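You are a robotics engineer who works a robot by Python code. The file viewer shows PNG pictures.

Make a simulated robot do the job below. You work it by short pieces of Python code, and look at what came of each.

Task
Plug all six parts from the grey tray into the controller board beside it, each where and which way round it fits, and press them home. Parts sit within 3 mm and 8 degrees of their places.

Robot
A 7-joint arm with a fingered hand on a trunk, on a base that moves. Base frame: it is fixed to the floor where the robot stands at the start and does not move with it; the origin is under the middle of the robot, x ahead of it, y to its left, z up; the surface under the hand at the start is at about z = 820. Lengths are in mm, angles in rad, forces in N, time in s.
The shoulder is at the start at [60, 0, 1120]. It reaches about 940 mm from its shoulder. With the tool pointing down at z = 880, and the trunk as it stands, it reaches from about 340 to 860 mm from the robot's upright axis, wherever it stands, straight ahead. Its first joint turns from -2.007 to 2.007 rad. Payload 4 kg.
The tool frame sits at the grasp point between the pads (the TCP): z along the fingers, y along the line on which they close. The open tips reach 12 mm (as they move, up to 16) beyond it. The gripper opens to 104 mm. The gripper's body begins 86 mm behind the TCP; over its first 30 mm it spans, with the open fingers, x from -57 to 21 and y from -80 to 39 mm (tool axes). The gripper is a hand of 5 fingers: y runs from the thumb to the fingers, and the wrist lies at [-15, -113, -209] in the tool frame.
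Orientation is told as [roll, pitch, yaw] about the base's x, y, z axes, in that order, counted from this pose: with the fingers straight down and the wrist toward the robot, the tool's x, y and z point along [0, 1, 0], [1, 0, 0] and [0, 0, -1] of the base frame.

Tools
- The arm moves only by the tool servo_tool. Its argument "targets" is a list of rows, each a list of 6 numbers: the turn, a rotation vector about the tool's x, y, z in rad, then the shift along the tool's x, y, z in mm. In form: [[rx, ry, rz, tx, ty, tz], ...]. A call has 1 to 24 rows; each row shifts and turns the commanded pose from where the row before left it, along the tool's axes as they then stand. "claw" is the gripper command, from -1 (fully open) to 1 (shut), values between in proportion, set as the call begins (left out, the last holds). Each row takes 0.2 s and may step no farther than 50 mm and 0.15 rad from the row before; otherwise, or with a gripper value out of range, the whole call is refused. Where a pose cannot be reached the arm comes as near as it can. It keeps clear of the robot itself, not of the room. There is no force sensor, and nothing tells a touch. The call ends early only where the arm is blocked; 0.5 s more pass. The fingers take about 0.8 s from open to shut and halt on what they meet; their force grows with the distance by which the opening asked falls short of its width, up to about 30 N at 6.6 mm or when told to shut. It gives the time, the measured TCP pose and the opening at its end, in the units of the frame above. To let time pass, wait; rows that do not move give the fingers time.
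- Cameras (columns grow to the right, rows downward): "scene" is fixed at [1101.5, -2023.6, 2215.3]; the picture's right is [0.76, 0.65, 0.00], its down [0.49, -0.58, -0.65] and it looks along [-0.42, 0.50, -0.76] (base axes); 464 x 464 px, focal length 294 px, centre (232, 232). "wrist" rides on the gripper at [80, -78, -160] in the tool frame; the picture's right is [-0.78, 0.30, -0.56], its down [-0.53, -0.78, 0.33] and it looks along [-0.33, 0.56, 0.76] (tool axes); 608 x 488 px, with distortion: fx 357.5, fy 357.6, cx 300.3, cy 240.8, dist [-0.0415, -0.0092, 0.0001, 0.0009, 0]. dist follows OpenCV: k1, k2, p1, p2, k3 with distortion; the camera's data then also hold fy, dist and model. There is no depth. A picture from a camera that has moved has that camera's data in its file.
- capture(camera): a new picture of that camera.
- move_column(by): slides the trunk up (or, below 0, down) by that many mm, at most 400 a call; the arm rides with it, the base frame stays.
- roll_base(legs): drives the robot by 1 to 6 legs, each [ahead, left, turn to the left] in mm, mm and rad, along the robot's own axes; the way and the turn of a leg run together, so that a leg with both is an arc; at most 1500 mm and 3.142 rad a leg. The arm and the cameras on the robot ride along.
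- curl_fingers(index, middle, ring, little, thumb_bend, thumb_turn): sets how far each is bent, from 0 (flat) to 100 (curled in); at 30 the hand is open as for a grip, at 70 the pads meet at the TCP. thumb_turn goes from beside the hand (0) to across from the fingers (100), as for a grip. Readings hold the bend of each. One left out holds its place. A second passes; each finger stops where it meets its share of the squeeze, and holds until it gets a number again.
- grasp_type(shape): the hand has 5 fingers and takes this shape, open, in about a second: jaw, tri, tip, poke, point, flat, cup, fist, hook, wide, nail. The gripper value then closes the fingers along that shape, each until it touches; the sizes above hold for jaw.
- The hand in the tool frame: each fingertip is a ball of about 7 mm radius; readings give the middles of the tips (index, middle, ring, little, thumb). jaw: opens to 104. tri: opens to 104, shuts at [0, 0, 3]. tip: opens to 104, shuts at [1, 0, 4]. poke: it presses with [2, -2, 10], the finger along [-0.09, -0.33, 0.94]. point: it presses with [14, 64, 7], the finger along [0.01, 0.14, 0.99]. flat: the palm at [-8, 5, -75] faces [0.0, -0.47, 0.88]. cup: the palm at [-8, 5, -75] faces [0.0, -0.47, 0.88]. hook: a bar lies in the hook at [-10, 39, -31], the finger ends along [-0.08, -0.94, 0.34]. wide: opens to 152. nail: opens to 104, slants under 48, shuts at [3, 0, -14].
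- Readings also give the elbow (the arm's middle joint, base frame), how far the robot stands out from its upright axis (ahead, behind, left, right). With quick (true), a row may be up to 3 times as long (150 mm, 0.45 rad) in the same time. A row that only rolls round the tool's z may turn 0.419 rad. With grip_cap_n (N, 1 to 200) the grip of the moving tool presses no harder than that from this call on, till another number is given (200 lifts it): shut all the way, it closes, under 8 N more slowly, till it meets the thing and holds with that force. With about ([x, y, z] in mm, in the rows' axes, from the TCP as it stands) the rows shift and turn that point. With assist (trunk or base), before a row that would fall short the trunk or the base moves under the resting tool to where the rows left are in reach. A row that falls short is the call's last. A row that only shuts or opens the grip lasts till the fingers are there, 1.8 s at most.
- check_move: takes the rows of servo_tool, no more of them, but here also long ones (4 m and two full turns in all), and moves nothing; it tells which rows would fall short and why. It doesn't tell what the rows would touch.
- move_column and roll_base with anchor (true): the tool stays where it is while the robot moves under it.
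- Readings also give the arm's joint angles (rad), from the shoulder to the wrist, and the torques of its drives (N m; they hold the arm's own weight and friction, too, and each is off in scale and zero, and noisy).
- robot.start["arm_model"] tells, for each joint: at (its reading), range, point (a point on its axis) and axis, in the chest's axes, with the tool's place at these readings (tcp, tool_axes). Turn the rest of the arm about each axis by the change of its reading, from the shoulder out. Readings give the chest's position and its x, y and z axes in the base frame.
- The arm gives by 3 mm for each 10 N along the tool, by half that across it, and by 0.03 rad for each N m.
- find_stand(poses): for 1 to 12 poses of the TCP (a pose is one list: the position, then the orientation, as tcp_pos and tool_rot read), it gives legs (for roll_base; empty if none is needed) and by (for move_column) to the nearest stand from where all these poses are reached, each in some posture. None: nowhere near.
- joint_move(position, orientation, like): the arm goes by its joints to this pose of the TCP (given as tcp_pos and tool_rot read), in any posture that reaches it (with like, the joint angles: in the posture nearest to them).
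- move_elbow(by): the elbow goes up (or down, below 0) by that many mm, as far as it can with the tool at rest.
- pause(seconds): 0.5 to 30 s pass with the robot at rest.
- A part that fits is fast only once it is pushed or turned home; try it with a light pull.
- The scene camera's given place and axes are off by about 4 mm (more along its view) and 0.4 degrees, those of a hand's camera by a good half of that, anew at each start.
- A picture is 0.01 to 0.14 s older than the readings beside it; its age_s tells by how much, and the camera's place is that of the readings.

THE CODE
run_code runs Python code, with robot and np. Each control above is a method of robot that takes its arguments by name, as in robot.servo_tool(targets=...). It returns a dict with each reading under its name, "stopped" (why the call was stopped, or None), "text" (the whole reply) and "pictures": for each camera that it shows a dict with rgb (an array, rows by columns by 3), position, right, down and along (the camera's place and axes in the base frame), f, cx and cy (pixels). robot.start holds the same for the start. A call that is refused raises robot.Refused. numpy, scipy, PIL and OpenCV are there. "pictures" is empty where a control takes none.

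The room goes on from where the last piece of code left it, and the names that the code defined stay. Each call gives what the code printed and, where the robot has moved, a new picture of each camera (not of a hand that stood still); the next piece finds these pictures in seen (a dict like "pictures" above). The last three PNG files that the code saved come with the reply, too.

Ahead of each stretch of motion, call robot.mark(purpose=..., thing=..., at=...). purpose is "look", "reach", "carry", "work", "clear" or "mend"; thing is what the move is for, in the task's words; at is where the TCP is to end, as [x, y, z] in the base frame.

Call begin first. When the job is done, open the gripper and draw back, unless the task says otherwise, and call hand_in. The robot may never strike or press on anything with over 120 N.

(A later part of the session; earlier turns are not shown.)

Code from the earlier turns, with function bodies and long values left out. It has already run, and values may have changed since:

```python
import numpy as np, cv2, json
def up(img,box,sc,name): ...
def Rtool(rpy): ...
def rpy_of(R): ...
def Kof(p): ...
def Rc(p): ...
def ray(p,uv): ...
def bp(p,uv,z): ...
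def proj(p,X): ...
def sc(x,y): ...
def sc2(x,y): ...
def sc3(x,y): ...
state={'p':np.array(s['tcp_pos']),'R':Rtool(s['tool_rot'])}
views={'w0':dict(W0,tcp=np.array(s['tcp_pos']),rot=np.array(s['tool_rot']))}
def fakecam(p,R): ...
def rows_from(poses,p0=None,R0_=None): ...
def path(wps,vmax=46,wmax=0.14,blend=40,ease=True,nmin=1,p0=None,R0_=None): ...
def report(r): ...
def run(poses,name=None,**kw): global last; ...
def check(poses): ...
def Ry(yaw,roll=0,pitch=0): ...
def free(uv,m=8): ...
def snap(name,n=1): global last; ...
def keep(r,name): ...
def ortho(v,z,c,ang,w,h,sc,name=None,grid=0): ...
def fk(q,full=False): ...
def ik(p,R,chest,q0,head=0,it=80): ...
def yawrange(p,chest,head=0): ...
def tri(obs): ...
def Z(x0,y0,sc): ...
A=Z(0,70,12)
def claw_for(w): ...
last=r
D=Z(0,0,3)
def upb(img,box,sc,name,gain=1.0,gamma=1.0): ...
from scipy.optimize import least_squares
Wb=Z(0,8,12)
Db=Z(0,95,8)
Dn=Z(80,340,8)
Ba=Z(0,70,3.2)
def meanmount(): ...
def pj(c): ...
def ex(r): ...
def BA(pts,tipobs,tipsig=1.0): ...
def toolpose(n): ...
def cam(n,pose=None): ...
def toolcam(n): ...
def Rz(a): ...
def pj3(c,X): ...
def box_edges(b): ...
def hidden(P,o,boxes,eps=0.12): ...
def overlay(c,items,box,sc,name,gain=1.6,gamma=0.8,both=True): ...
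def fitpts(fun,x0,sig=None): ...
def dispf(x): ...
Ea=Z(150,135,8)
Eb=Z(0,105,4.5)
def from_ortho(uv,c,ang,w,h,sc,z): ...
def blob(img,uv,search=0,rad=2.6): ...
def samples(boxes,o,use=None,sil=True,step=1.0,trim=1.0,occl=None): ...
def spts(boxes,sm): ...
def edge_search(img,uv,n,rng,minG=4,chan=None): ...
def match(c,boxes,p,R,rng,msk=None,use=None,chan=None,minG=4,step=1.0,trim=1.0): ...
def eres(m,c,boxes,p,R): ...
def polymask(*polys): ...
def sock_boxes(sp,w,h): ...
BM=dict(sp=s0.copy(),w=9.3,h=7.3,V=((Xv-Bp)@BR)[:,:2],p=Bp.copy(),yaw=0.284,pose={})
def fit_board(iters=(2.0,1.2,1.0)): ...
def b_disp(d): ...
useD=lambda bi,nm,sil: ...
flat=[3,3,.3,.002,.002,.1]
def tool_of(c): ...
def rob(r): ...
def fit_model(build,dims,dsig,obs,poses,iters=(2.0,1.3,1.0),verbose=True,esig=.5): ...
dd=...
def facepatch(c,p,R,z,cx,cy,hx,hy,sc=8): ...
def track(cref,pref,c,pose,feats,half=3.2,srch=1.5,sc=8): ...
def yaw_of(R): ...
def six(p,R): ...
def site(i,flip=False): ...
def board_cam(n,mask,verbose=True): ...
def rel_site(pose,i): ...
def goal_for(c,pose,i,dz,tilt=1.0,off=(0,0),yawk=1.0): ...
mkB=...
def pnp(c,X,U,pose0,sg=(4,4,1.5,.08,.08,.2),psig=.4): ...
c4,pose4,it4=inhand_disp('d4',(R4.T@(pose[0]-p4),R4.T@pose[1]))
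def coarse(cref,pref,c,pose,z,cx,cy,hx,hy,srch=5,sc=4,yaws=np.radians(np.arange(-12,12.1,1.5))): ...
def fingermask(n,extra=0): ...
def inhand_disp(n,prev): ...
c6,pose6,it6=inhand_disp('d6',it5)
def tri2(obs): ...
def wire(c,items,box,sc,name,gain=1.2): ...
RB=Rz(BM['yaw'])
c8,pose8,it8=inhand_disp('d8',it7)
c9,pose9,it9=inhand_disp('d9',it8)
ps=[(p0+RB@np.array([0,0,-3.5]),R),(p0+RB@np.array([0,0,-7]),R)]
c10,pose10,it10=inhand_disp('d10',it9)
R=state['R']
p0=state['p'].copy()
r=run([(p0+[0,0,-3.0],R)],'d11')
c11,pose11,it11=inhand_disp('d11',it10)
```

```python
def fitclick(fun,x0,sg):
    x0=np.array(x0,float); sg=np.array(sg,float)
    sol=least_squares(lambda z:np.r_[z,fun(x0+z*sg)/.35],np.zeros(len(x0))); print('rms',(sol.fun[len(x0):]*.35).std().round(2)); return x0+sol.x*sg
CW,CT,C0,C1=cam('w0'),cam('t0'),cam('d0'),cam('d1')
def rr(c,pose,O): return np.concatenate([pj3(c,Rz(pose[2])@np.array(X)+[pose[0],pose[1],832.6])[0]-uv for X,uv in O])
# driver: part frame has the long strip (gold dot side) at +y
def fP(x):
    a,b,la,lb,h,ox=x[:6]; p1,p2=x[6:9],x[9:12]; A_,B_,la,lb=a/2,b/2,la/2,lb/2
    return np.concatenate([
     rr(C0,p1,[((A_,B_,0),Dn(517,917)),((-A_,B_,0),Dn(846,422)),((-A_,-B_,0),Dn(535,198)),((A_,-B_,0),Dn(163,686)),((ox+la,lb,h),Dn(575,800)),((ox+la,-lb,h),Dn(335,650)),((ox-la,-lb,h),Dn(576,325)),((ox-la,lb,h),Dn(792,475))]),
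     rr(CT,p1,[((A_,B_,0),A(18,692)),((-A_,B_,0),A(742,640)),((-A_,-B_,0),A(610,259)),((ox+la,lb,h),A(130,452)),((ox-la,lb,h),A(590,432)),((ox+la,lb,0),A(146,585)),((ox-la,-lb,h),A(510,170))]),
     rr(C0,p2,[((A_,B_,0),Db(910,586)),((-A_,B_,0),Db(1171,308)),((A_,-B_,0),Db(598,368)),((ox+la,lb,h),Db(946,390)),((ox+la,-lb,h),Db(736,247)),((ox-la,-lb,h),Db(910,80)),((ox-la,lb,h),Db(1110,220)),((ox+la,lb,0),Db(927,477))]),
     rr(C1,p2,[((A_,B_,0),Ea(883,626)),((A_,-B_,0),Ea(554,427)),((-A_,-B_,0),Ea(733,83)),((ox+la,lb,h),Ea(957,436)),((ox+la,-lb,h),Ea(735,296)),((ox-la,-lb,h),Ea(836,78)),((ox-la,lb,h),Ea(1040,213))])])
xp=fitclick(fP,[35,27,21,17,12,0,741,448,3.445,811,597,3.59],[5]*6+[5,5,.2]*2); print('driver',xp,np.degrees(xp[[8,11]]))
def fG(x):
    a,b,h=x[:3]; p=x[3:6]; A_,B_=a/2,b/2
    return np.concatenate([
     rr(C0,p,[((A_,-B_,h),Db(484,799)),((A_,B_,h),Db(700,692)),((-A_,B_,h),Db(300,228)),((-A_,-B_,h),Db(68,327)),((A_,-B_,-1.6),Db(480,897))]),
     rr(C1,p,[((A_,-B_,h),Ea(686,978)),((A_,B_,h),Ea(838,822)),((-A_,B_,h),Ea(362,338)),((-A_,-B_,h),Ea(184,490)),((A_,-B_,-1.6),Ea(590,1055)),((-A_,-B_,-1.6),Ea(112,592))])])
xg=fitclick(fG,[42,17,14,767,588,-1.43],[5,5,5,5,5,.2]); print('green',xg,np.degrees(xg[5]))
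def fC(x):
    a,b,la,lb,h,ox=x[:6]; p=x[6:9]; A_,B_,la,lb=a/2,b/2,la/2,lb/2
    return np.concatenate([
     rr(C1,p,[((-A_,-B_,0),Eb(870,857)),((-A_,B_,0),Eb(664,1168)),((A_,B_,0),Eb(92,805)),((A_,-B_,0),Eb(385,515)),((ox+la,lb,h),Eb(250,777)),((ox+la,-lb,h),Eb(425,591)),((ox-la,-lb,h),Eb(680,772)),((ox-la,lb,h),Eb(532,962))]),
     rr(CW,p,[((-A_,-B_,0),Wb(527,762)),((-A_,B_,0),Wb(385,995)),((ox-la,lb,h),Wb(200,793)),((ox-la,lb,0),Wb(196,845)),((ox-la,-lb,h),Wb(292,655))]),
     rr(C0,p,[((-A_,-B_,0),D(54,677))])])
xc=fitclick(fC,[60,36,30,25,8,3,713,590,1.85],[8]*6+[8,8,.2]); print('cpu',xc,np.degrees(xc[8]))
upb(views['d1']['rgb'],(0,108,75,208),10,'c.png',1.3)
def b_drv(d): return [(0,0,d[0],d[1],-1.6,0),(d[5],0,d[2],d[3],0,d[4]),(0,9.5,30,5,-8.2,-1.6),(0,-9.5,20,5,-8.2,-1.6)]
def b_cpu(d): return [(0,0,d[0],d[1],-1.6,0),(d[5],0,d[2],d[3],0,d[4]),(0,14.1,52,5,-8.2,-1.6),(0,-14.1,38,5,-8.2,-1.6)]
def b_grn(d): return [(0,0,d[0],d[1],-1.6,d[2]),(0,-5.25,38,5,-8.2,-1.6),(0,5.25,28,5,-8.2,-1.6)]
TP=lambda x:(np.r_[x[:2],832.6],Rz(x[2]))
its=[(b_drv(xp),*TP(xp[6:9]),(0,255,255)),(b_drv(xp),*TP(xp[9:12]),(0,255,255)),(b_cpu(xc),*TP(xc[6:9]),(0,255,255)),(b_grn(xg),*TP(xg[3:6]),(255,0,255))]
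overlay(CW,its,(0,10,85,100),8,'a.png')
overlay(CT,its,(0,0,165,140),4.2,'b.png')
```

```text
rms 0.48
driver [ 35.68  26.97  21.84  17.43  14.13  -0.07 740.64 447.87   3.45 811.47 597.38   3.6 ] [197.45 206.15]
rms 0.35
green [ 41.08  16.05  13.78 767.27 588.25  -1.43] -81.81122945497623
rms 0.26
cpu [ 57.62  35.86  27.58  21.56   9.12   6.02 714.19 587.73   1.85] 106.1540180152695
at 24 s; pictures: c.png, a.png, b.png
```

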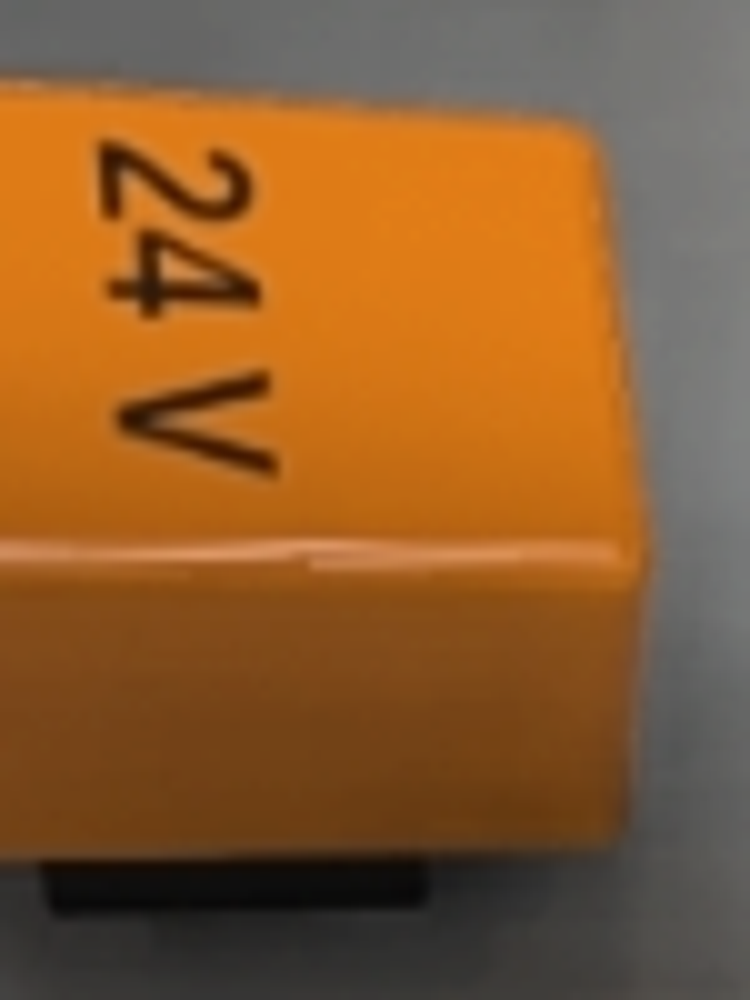

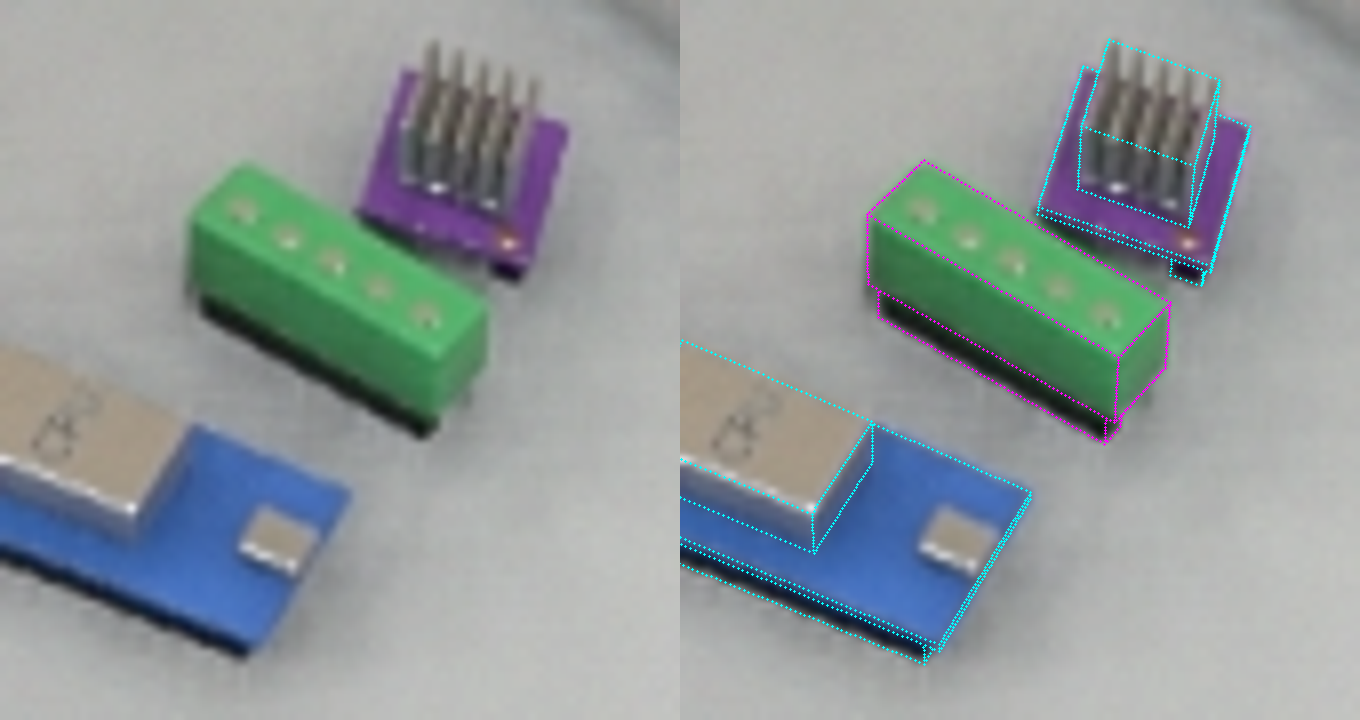

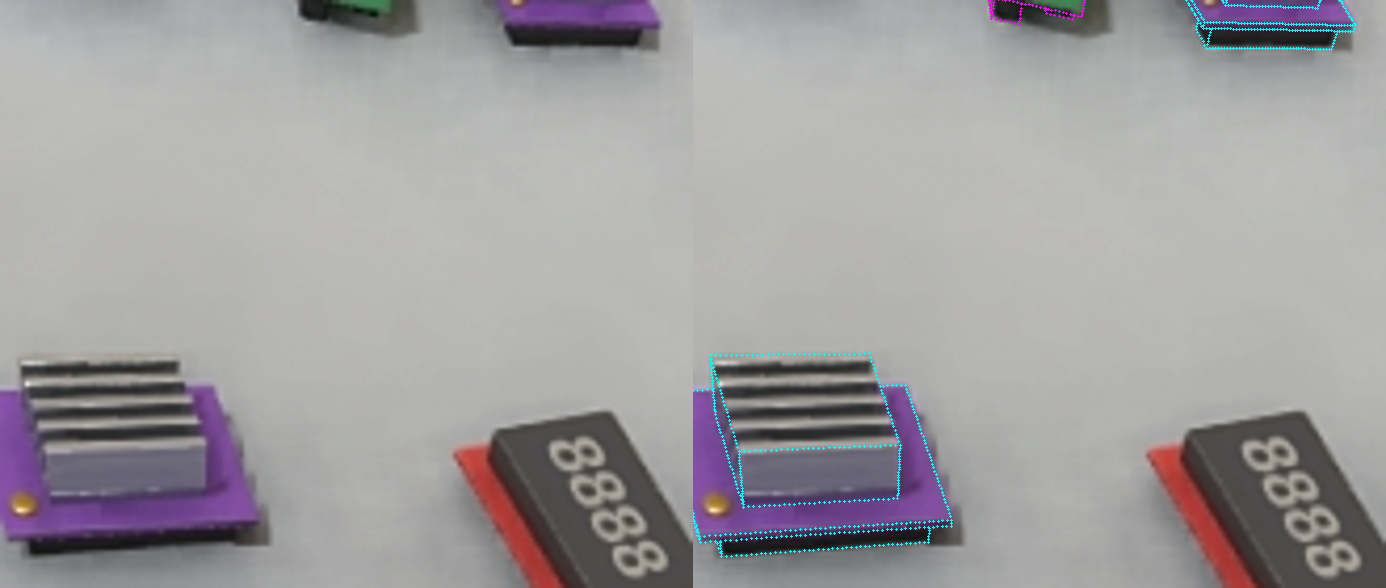

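```python
def release_rows(ztcp,up_=40):
    p=state['p'].copy(); R=state['R']
    return [(np.r_[p[:2],ztcp-1.5],R),(np.r_[p[:2],ztcp+1],R),(np.r_[p[:2],ztcp+14],R)]
pc,Rcpu=TP(xc[6:9]); yawh=xc[8]-np.pi/2; Rg=Ry(yawh)
g=pc+Rcpu@[3.5,0,10.3]; print(g,np.degrees(yawh))
robot.mark(purpose="clear",thing="display module",at=[738,9,872])
ps=release_rows(857.5); 
pre=g+[0,0,36]
ps2=path([(ps[-1][0]+[0,15,40],Ry(0.28)),(pre+[0,-45,25],Rg),(pre,Rg)],p0=ps[-1][0],R0_=ps[-1][1],blend=35)
check(ps+ps2)
r=run(ps,claw=claw_for(33))
robot.mark(purpose="reach",thing="CPU module",at=g.tolist())
r=run(ps2,'c0')
its=[(b_drv(xp),*TP(xp[6:9]),(0,255,255)),(b_drv(xp),*TP(xp[9:12]),(0,255,255)),(b_cpu(xc),*TP(xc[6:9]),(0,255,255)),(b_grn(xg),*TP(xg[3:6]),(255,0,255))]
overlay(cam('c0'),its,(80,150,360,400),4,'a.png',both=False)
```

```text
[713.21 591.09 842.9 ] 16.154018015269497
every row is in reach
fingertips at the last pose, as now bent (base frame): [[726.0, 603.0, 875.0], [731.0, 587.0, 876.0], [717.0, 566.0, 945.0], [719.0, 554.0, 950.0], [696.0, 586.0, 876.0]]
t 24.9 stopped None tcp [739.0, 8.7, 873.4] [-0.025, -0.034, 0.287] w 33.1 err [ 1.15 -0.48  1.9 ] rerr [-2.26  1.77  2.82]
  q [1.414, 1.103, 0.876, 1.573, -0.487, 0.335, -0.721] tips [[9.5, 24.3, 3.5], [-9.4, 22.6, 3.8], [-25.0, -6.3, -59.8], [-37.2, -8.3, -65.0], [0.4, -24.8, 3.0]]
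t 29.2 stopped None tcp [715.6, 592.0, 879.5] [-0.001, 0.0, 0.282] w 33.1 err [2.39 0.91 0.6 ] rerr [-0.96 -0.28  0.06]
  q [-0.733, 0.852, -0.394, 1.658, 0.255, 0.079, 0.22] tips [[9.5, 24.3, 3.5], [-9.4, 22.6, 3.8], [-25.3, -7.5, -55.9], [-36.4, -8.6, -62.1], [0.4, -24.8, 3.0]]
noise 2.199236
at 29 s; pictures: scene, wrist, a.png
```

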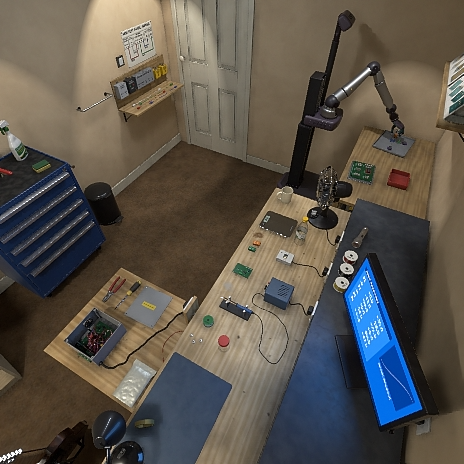

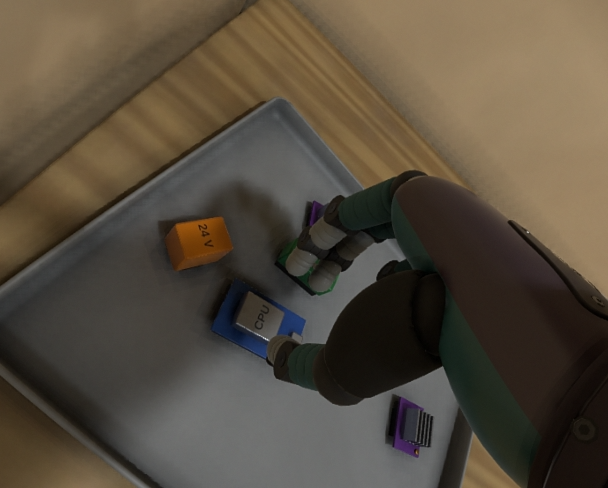

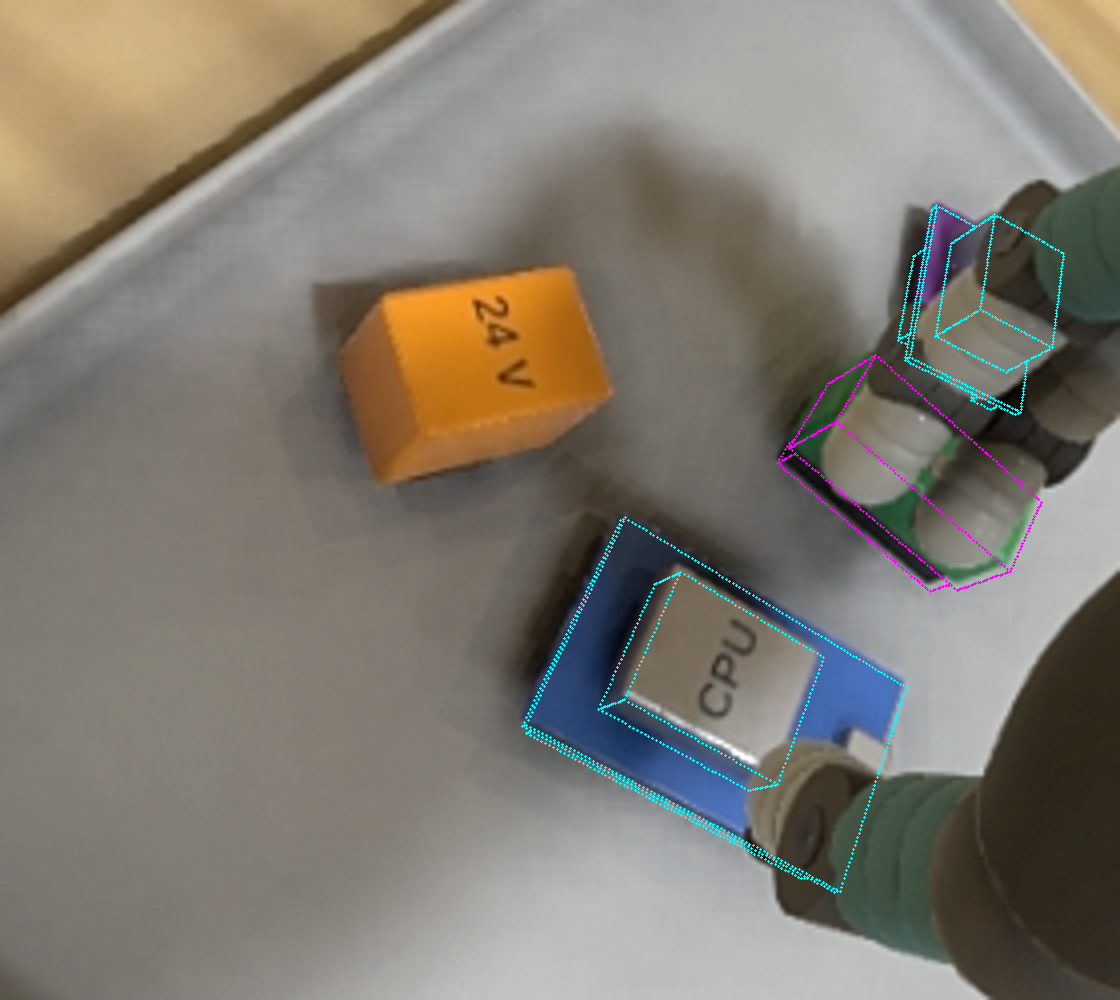

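```python
v,_=snap('c0',6); Cc=cam('c0')
def b_cpu(d): return [(0,0,d[0],d[1],-1.6,0),(d[5],0,d[2],d[3],0,d[4])]
useS=lambda bi,nm,sil: sil and not(bi==1 and nm[0]=='b')
mkusb1=polymask([(148,322),(162,303),(184,316),(170,340)])
mkusb0=polymask([(288,330),(296,328),(306,338),(300,346)])|fingermask('c0')
dc,PC,M=fit_model(b_cpu,xc[:6],[1]*6,[dict(c=C1,k='a',use=useS,mask=mkusb1),dict(c=Cc,k='b',use=useS,mask=mkusb0)],
   {'a':(np.r_[xc[6:8],832.6,0,0,xc[8]],flat),'b':(np.r_[xc[6:8],832.6,0,0,xc[8]],flat)})
pt,Rt=toolpose('c0'); print('tool',pt)
def grip_goal(n,target,yawh):
    pt,Rt=toolpose(n); return state['p']+(np.array(target)-pt),Ry(yawh)@Rt.T@state['R'] if False else Ry(yawh)
g=PC['b'][0]+PC['b'][1]@[3.5,0,0]; g[2]=842.6; yawh=yaw_of(PC['b'][1])-np.pi/2; g-=Ry(yawh)@[0,-.5,0]
gp,gR=grip_goal('c0',g,yawh); print(g,gp)
ps=path([(gp+[0,0,12],gR)],vmax=16,ease=False)+[(gp+[0,0,4],gR),(gp,gR)]
r=run(ps,'c1',claw=claw_for(29))
print(toolpose('c1')[0])
overlay(cam('c1'),[(b_cpu(dc),*PC['b'],(0,255,255))],(220,230,360,380),4.8,'a.png')
```

```text
noise 1.2400945
dims [57.78 36.   27.68 21.62  9.08  6.11] rms [(0.22, 371), (0.3, 275)] []
a [714.3  587.69 832.22] deg [ -0.     0.04 106.29] sd [0.06 0.03 0.23] [0.11 0.11 0.06]
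b [714.36 588.8  832.92] deg [  0.02  -0.05 106.56] sd [0.12 0.08 0.25] [0.11 0.11 0.11]
tool [714.47 591.98 879.56]
[713.84 592.3  842.6 ] [712.59 591.41 841.94]
t 30.4 stopped None tcp [712.3, 591.0, 842.9] [0.0, 0.002, 0.294] w 27.5 err [-0.29 -0.41  0.96] rerr [-0.57  1.92  5.03]
  q [-0.703, 0.929, -0.353, 1.644, 0.257, 0.009, 0.22] tips [[9.1, 21.5, 4.0], [-8.9, 22.7, 4.6], [-26.1, -7.1, -54.7], [-36.0, -7.9, -61.5], [0.5, -21.7, 3.0]]
noise 2.3848996
[712.57 591.54 843.06]
at 30 s; pictures: scene, wrist, a.png
```

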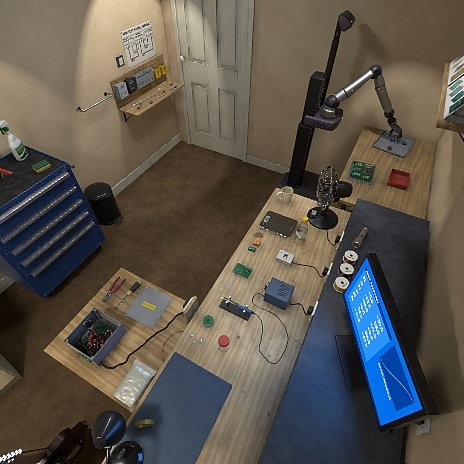

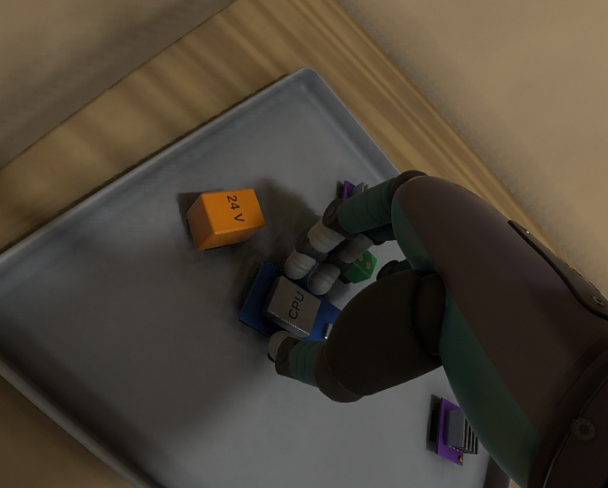

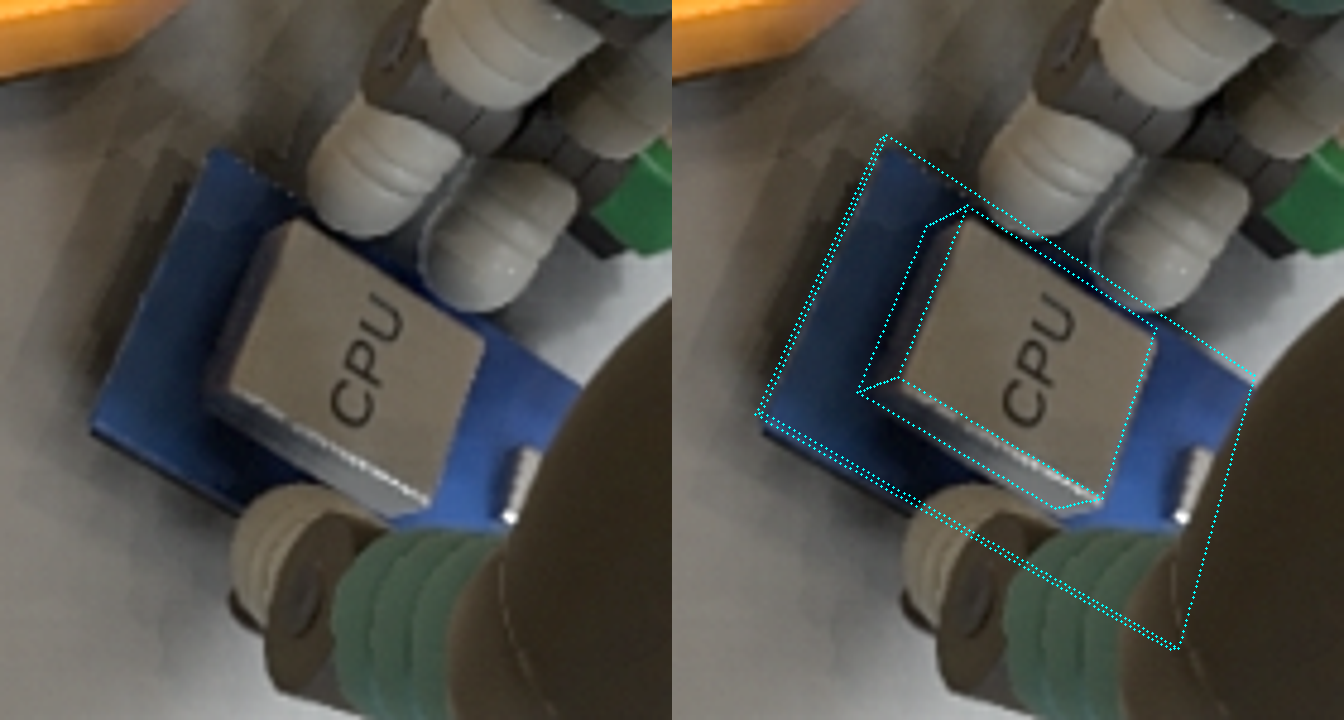

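```python
v,_=snap('c1',6); Cr=cam('c1')
def usbmask(c,pose):
    P=np.array([(x,y,z) for x in(-31,-20) for y in(-5.5,5.5) for z in(0,5)]); u=pj3(c,P@pose[1].T+pose[0])
    return polymask(cv2.convexHull(u.astype(np.int32)).reshape(-1,2))
_,Pr,M=fit_model(b_cpu,dc,[1e-3]*6,[dict(c=Cr,k='r',use=useS,mask=fingermask('c1')|usbmask(Cr,PC['b']))],{'r':(six(*PC['b'])+[-1,-.8,-.3,0,0,0],flat)},iters=(3,2,1.2,1))
pt,Rt=toolpose('c1'); itc=(Rt.T@(Pr['r'][0]-pt),Rt.T@Pr['r'][1]); print('in tool',itc[0])
R=state['R']; g=state['p'].copy()
r=run([(g,R)]*3,'c2',claw=1.0,grip_cap_n=12)
PARTS={'cpu':dict(build=b_cpu,d=dc,ref=(Cr,Pr['r']),use=useS,coarse=(dc[4],6,0,12,9.5),feats=[(6.5,y,dc[4]) for y in(-5,0,5)],site=0,xmask=usbmask)}
def inhand(n,part,prev,board=True,zs=1.0,box=(215,230,365,380),sc=4.5,show=True):
    P=PARTS[part]; fm=fingermask(n)
    if board:
        c0=cam(n); p,R=tool_of(c0); pose=(p+R@prev[0],R@prev[1])
        c=board_cam(n,occ_mask(c0,P['build'](P['d']),pose)|handmask|fingermask(n,4)|placed_mask(c0))
    else: c=cam(n)
    p,R=tool_of(c); pose=(p+R@prev[0],R@prev[1])
    pose=coarse(*P['ref'],c,pose,*P['coarse']); pr=six(*pose)
    for k in range(2):
        o=dict(c=c,k='h',use=P['use'],mask=fm|(P['xmask'](c,pose) if 'xmask' in P else 0))
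        tr=track(*P['ref'],c,pose,P['feats'])
        if len(tr[0]): o['pts']=tr
        _,P3,M=fit_model(P['build'],P['d'],[1e-3]*len(P['d']),[o],{'h':(pr,[3,3,zs,.06,.06,.1])},iters=(2.5,1.5,1.2,1),verbose=k==1); pose=P3['h']
    it=(R.T@(pose[0]-p),R.T@pose[1]); print('tool',p,'cmd',state['p'],'in tool',it[0],'npts',len(tr[0]))
    items=[(P['build'](P['d']),*pose,(0,255,255))]
    if board: print('REL SITE',*rel_site(pose,P['site'])); items.append((sock_boxes(BM['sp'],BM['w'],BM['h']),BM['p'],Rz(BM['yaw']),(255,0,255)))
    if show: overlay(c,items,box,sc,'a.png')
    return c,pose,it
def occ_mask(c,boxes,pose,grow=2.5):
    m=np.zeros((488,608),np.uint8)
    for cx,cy,lx,ly,z0,z1 in boxes:
        P=np.array([(cx+i*(lx/2+grow),cy+j*(ly/2+grow),z) for i in(-1,1) for j in(-1,1) for z in(z0,z1)]); X=P@pose[1].T+pose[0]
        if ((X-c['position'])@c['along']).min()<30: continue
        u=pj3(c,X)
        if np.abs(u).max()>1500: continue
        cv2.fillPoly(m,[cv2.convexHull(u.astype(np.int32)).reshape(-1,2)],1)
    return m
placed=[(b_disp(dd),site(1))]
def placed_mask(c):
    m=np.zeros((488,608),np.uint8)
    for b,pose in placed: m|=occ_mask(c,b,pose,1.5)
    return m
handmask=polymask([(608,265),(540,220),(480,190),(415,163),(345,187),(318,208),(290,240),(280,275),(330,305),(320,348),(320,400),(345,412),(440,378),(490,475),(505,488),(608,488)])
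c,pose,itc2=inhand('c2','cpu',itc,board=False)
```

```text
noise 2.2134175
dims [57.78 36.   27.68 21.62  9.08  6.11] rms [(0.36, 199)] []
r [713.13 587.96 833.19] deg [  0.06  -0.16 106.66] sd [0.13 0.06 0.2 ] [0.11 0.11 0.13]
in tool [-3.58 -0.46  9.87]
t 31.8 stopped None tcp [713.4, 593.0, 844.9] [0.001, 0.002, 0.293] w 17.6 err [0.81 1.59 2.96] rerr [0.38 2.2  4.02]
  q [-0.703, 0.927, -0.354, 1.644, 0.257, 0.009, 0.22] tips [[9.2, 15.0, 4.4], [-8.3, 17.7, 5.3], [-24.8, -6.3, -60.8], [-36.1, -7.3, -68.0], [-1.0, -19.2, 3.2]]
noise 1.0816019
coarse 0.84
dims [57.78 36.   27.68 21.62  9.08  6.11] rms [(0.31, 157)] [0.1]
h [711.5  588.13 834.47] deg [ -0.31   1.39 109.48] sd [0.15 0.1  0.24] [0.42 0.24 0.18]
tool [713.29 592.83 844.59] cmd [712.59 591.41 841.94] in tool [-3.99 -3.05 10.12] npts 3
at 32 s; pictures: scene, wrist, a.png
```

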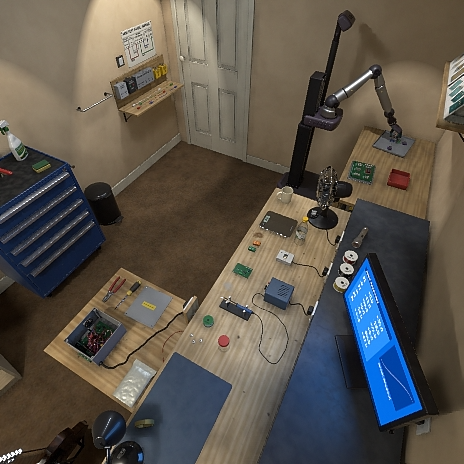

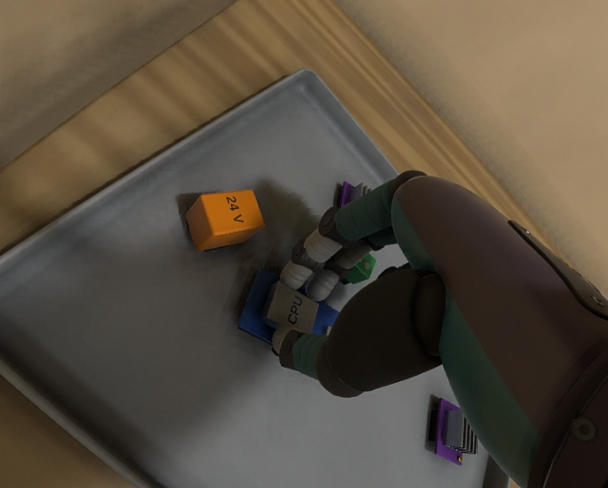

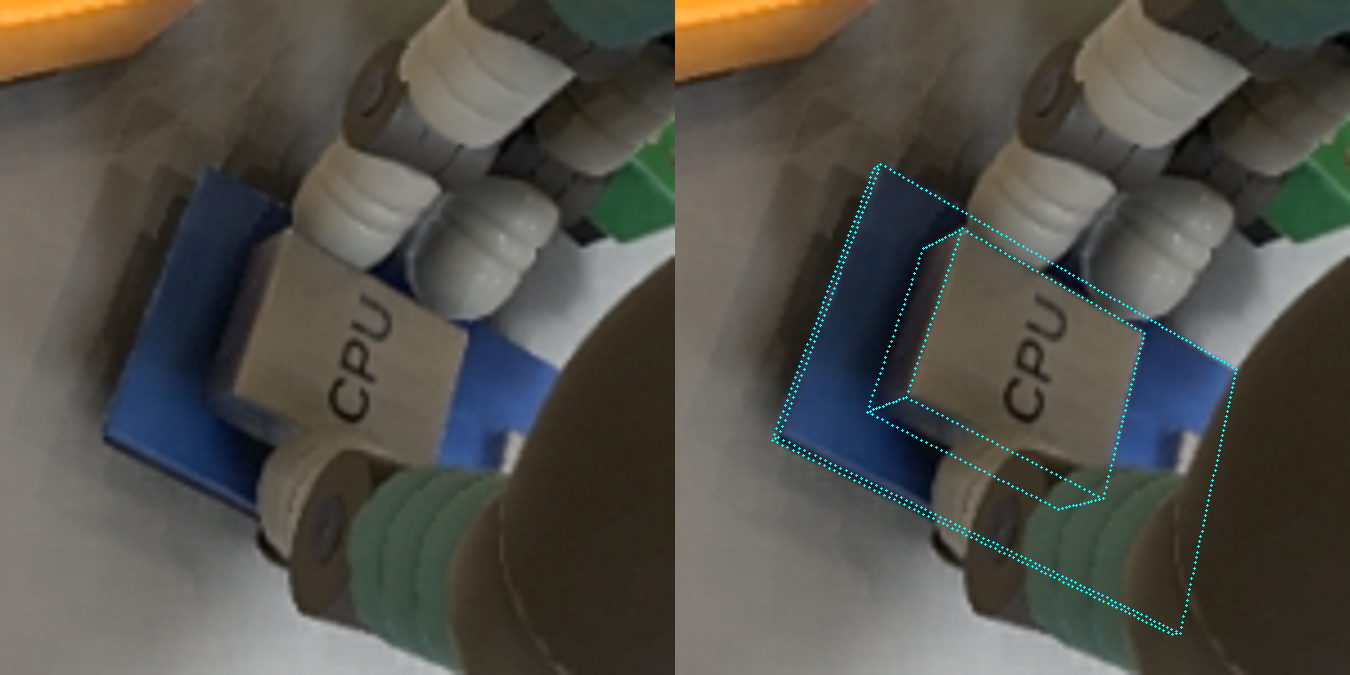

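```python
spC,sRC=site(0)
robot.mark(purpose="carry",thing="CPU module",at=(spC+[3,1,10]).tolist())
R=state['R']; g=state['p'].copy()
r=run([(g+[0,0,6],R),(g+[0,0,15],R)],'c3')
c,pose,itc3=inhand('c3','cpu',itc2,board=False)
```

```text
t 32.8 stopped None tcp [712.7, 590.7, 857.4] [0.0, 0.003, 0.293] w 17.4 err [ 0.11 -0.71  0.46] rerr [-0.86  2.87  4.03]
  q [-0.71, 0.897, -0.365, 1.653, 0.253, 0.035, 0.216] tips [[9.2, 15.0, 4.4], [-8.3, 17.7, 5.3], [-24.6, -5.2, -65.1], [-37.2, -6.1, -70.2], [-0.9, -18.7, 3.5]]
noise 1.8500373
coarse 0.84
dims [57.78 36.   27.68 21.62  9.08  6.11] rms [(0.25, 156)] [0.09]
h [711.2  586.66 847.45] deg [  1.12   2.6  110.08] sd [0.15 0.1  0.24] [0.36 0.22 0.17]
tool [712.72 591.11 857.57] cmd [712.59 591.41 856.94] in tool [-3.81 -2.7  10.14] npts 3
at 33 s; pictures: scene, wrist, a.png
```

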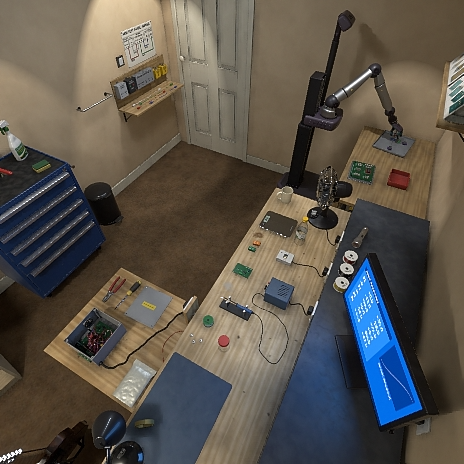

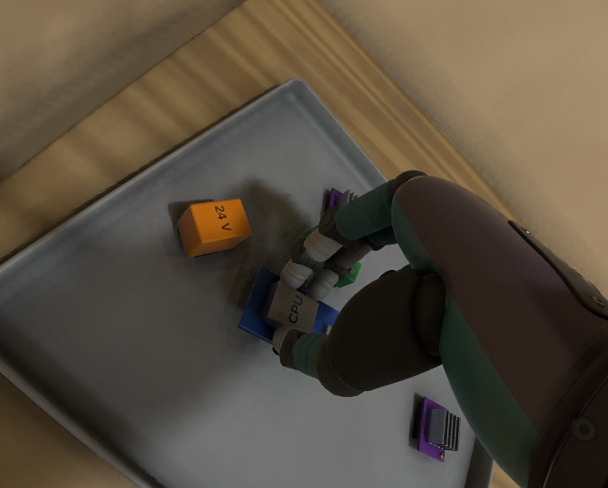

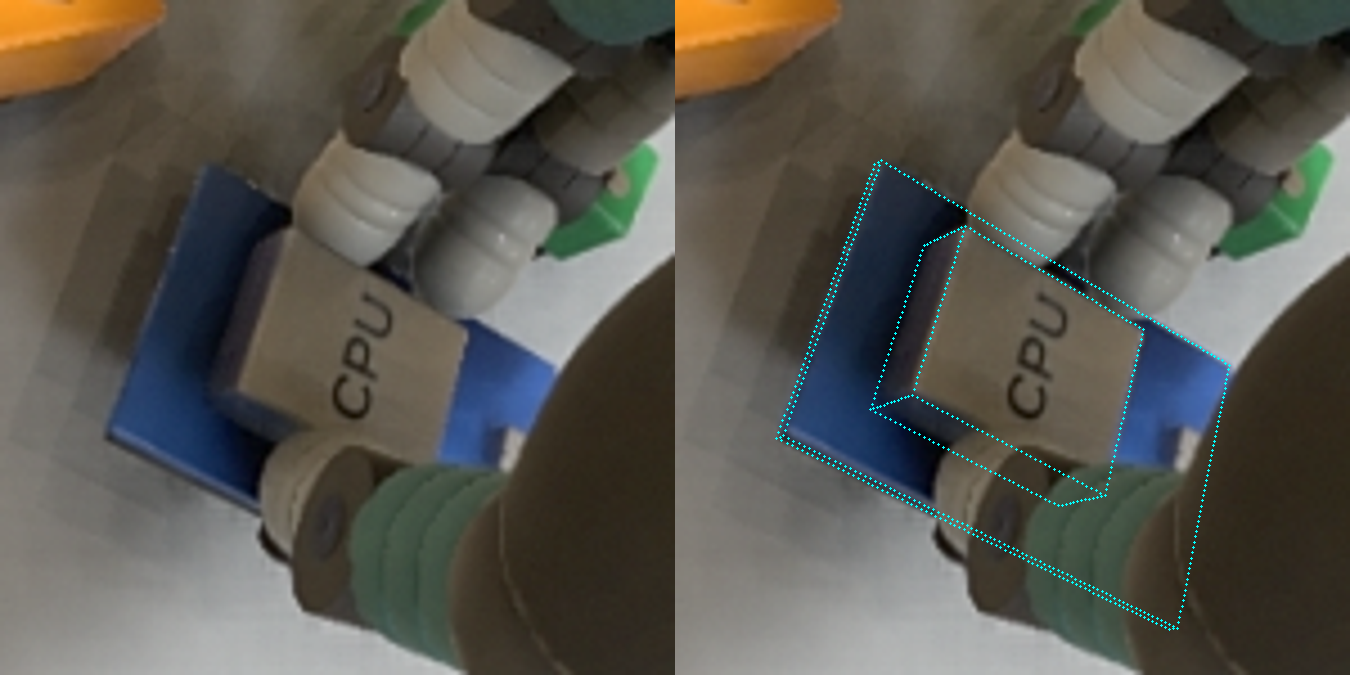

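```python
RB=Rz(BM['yaw'])
def b_out(d): return [(d[0],d[1],d[2],d[3],-1.6,0)]
# rough outline from the b1 view
q=(bp(BM['cams']['b1'],[Ba(60,112),Ba(675,14),Ba(1066,657),Ba(613,1020)],BM['p'][2])-BM['p'])@RB; print(q)
d0_=[q[:,0].mean(),q[:,1].mean(),(q[1,0]+q[2,0]-q[0,0]-q[3,0])/2,(q[0,1]+q[1,1]-q[2,1]-q[3,1])/2]
fixp={'b':(six(BM['p'],RB),[1e-3]*3+[1e-6]*3)}
useO=lambda bi,nm,sil: sil and nm[0]!='v'
do,_,M=fit_model(b_out,d0_,[2]*4,[dict(c=BM['cams']['b1'],k='b',use=useO,mask=handmask,minG=8)]+[dict(c=c_,k='b',use=useO,mask=mkB|handmask,minG=8) for c_ in(BM['cams']['d3'],c4,c6,c11)],fixp)
def board_boxes(): return sock_boxes(BM['sp'],BM['w'],BM['h'])
def board_cam(n,mask,verbose=True):
    base=toolpose(n); RB=Rz(BM['yaw']); bx=board_boxes(); Xv=np.c_[BM['V'],np.zeros(len(BM['V']))]@RB.T+BM['p']; ob=b_out(do)
    mkc=lambda d: cam(n,(base[0]+d[:3],ex(d[3:])@base[1]))
    d=np.zeros(6); sg=np.array([.7,.7,.6,.002,.002,.002]); md=cv2.dilate(mask,np.ones((9,9),np.uint8))
    for rng in(4,2.5,1.5,1.2,1):
        c=mkc(d); m=match(c,bx,BM['p'],RB,rng,mask,chan=[0,2],minG=15,step=1.2)
        mo=match(c,ob,BM['p'],RB,rng,mask|occ_mask(c,bx,(BM['p'],RB),1),use=useO,minG=8,step=2.0)
        ii=[];uu=[]
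        if rng<3:
            for i,u in enumerate(pj3(c,Xv)):
                if i in(7,8) or not(8<u[0]<600 and 8<u[1]<480) or md[int(u[1]),int(u[0])]: continue
                b=blob(c['rgb'],u)
                if b is not None and np.linalg.norm(b-u)<rng: ii.append(i);uu.append(b)
        uu=np.array(uu).reshape(-1,2)
        def f(z):
            c=mkc(z*sg); return np.r_[z,rob(eres(m,c,bx,BM['p'],RB)/.5),rob(eres(mo,c,ob,BM['p'],RB)/.6),rob((pj3(c,Xv[ii])-uu).ravel()/.3)*2]
        sol=least_squares(f,d/sg,max_nfev=15); d=sol.x*sg
    c=mkc(d); sd=np.sqrt(np.diag(np.linalg.inv(sol.jac.T@sol.jac)))*sg
    if verbose: print('board fit',d[:3],d[3:]*1000,'sd',sd[:3],'edges',m['ok'].sum(),eres(m,c,bx,BM['p'],RB).std().round(2),'outline',mo['ok'].sum(),eres(mo,c,ob,BM['p'],RB).std().round(2),'vias',len(ii),(pj3(c,Xv[ii])-uu).std().round(2) if ii else None)
    c['vias']=dict(zip(ii,uu)); c['mask']=mask
    return c
def tool_for(it,i,dz,tilt=0.8):
    sp,sR=site(i); R=sR@it[1].T
    y=rpy_of(R); R=Rtool([y[0]*tilt,y[1]*tilt,y[2]])
    return sp+[0,0,dz]-R@it[0],R
gp,gR=tool_for(itc3,0,12.5); gp=gp-[0.5,-0.3,1.2]; print(gp,np.degrees(rpy_of(gR)))
p0=state['p'].copy()
ps=path([(p0+[0,-8,42],state['R']),(gp+[0,40,32],gR),(gp+[0,0,10],gR)],blend=30)+[(gp+[0,0,3],gR),(gp,gR)]
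check(ps)
r=run(ps,'c4')
c_4,posec4,itc4=inhand('c4','cpu',itc3)
```

```text
[[-76.76 122.43   0.  ]
 [ 84.35 123.06   0.  ]
 [ 81.41 -97.81   0.  ]
 [-76.83 -97.38   0.  ]]
dims [  3.24  12.49 160.22 220.38] rms [(0.3, 943), (0.08, 360), (0.4, 322), (0.16, 359), (0.32, 355)] []
b [701.   -13.   837.98] deg [ 0.    0.   16.41] sd [0. 0. 0.] [0. 0. 0.]
[720.46  76.59 868.79] [ -1.52  -1.58 -76.88]
every row is in reach
fingertips at the last pose, as now bent (base frame): [[733.0, 64.0, 866.0], [716.0, 57.0, 865.0], [697.0, 78.0, 935.0], [685.0, 77.0, 940.0], [716.0, 94.0, 866.0]]
t 36.6 stopped None tcp [722.5, 76.2, 870.4] [-0.03, -0.028, -1.34] w 17.3 err [ 2.04 -0.39  1.61] rerr [-1.26  3.3   1.68]
  q [-0.356, 1.175, -1.038, 1.703, 0.576, 0.48, 0.864] tips [[9.2, 15.0, 4.4], [-8.3, 17.7, 5.3], [-24.6, -5.2, -65.1], [-37.2, -6.1, -70.2], [-0.9, -18.7, 3.5]]
noise 3.0009377
board fit [-0.7   0.53 -0.42] [ 0.33 -1.2  -0.1 ] sd [0.05 0.04 0.1 ] edges 108 0.23 outline 244 0.45 vias 12 0.19
coarse 0.84
dims [57.78 36.   27.68 21.62  9.08  6.11] rms [(0.31, 156)] [0.04]
h [717.02  77.27 857.96] deg [ 0.21 -0.53 16.5 ] sd [0.11 0.16 0.24] [0.22 0.38 0.19]
tool [721.71  76.82 869.44] cmd [720.46  76.59 868.79] in tool [-4.12 -1.84 11.56] npts 3
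REL SITE [ 0.43 -0.6  10.57] [ 0.05 -0.57  0.09]
at 37 s; pictures: scene, wrist, a.png
```

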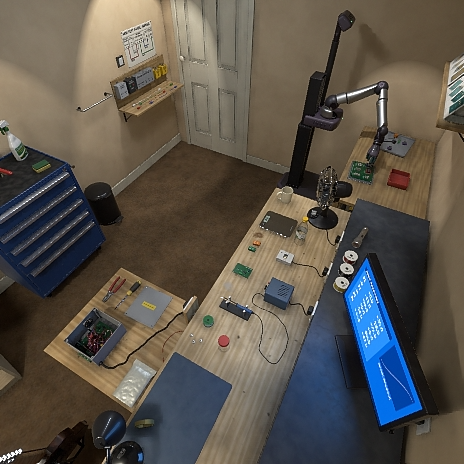

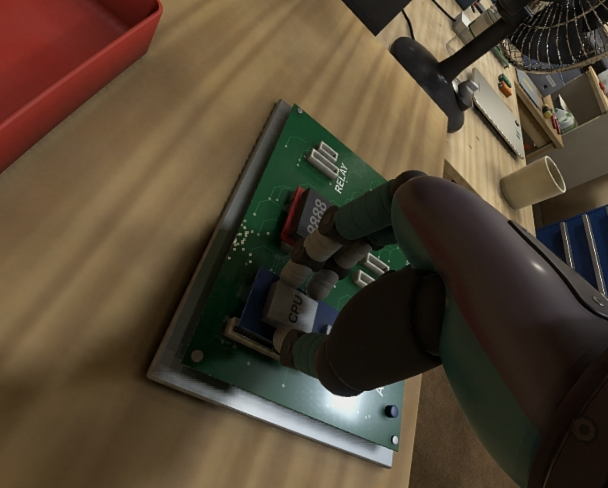

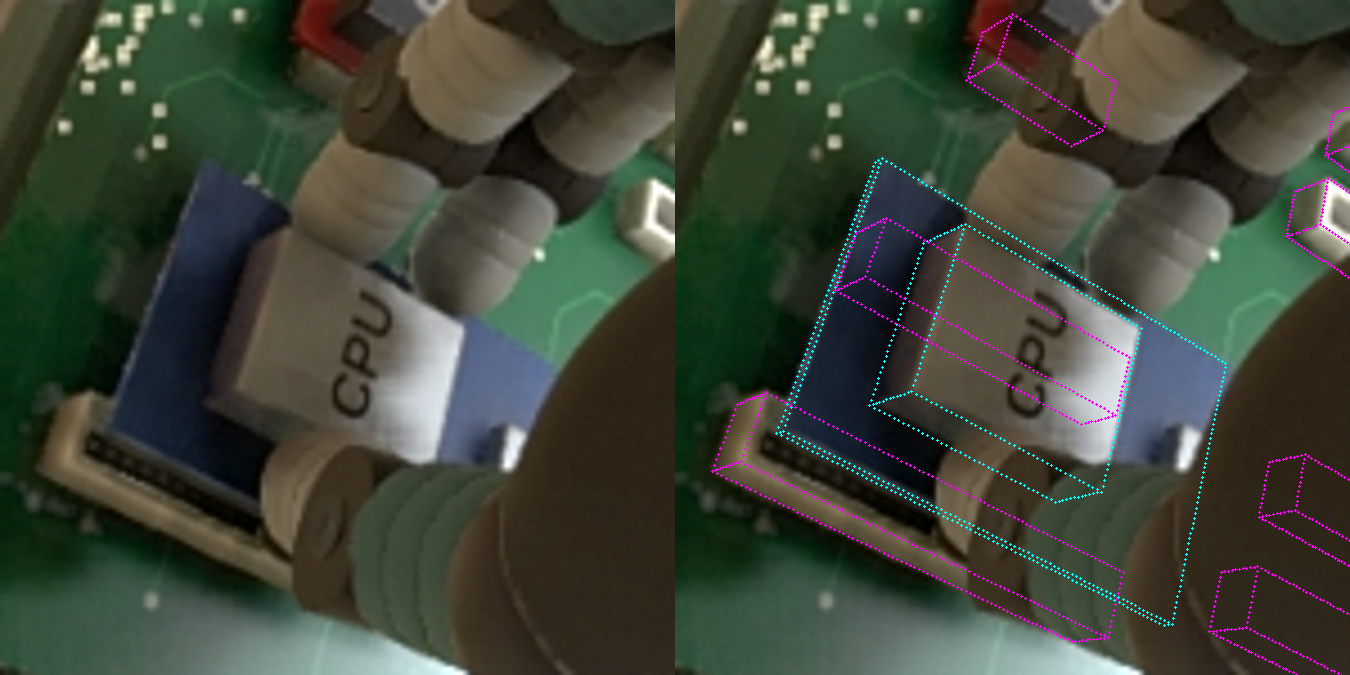

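```python
def slide_along_ray(c,pose,dz):
    d=pose[0]-c['position']; return (pose[0]+d*(dz/d[2]),pose[1])
pose=slide_along_ray(c_4,posec4,0.5); print(rel_site(pose,0))
def descend(c,pose,i,dz,name,tilt=0.4,off=(0,0),**kw):
    gp,gR=goal_for(c,pose,i,dz,tilt=tilt,off=off); p0=state['p']; mid=np.r_[gp[:2],p0[2]-min(2,(p0[2]-gp[2])/3)]
    r=run([(mid,gR),((mid+gp)/2,gR),(gp,gR)],name,**kw); print('tq',np.array(r['joint torques'])); return r
print('tq',np.array(last['joint torques']))
descend(c_4,pose,0,3.0,'c5')
c_5,posec5,itc5=inhand('c5','cpu',itc4)
```

```text
(array([ 0.72, -0.37, 11.07]), array([ 0.05, -0.57,  0.09]))
tq [ -0.83 -16.46  -6.61  -2.29  -0.38  -0.45  -0.03]
t 37.5 stopped None tcp [721.3, 77.5, 864.1] [-0.028, -0.028, -1.339] w 16.8 err [1.65 0.77 3.4 ] rerr [ 0.65 -2.35  4.28]
  q [-0.354, 1.185, -1.03, 1.702, 0.581, 0.471, 0.869] tips [[8.9, 13.5, 3.1], [-9.5, 14.5, 3.1], [-24.6, -5.2, -65.1], [-37.2, -6.1, -70.2], [-0.9, -18.7, 3.5]]
noise 3.284992
tq [ -0.14 -14.42  -4.94  -0.74  -0.37  -0.11  -0.08]
board fit [-0.04  1.24  0.49] [0.68 0.56 1.16] sd [0.05 0.05 0.1 ] edges 91 0.18 outline 247 0.44 vias 12 0.12
coarse 0.83
dims [57.78 36.   27.68 21.62  9.08  6.11] rms [(0.37, 148)] [0.03]
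h [716.96  77.97 852.8 ] deg [-1.19  0.97 17.02] sd [0.11 0.17 0.25] [0.24 0.4  0.19]
tool [721.65  77.9  864.55] cmd [719.65  76.73 860.7 ] in tool [-4.22 -1.5  11.83] npts 3
REL SITE [0.57 0.09 5.41] [-0.87  1.27  0.61]
at 38 s; pictures: scene, wrist, a.png
```

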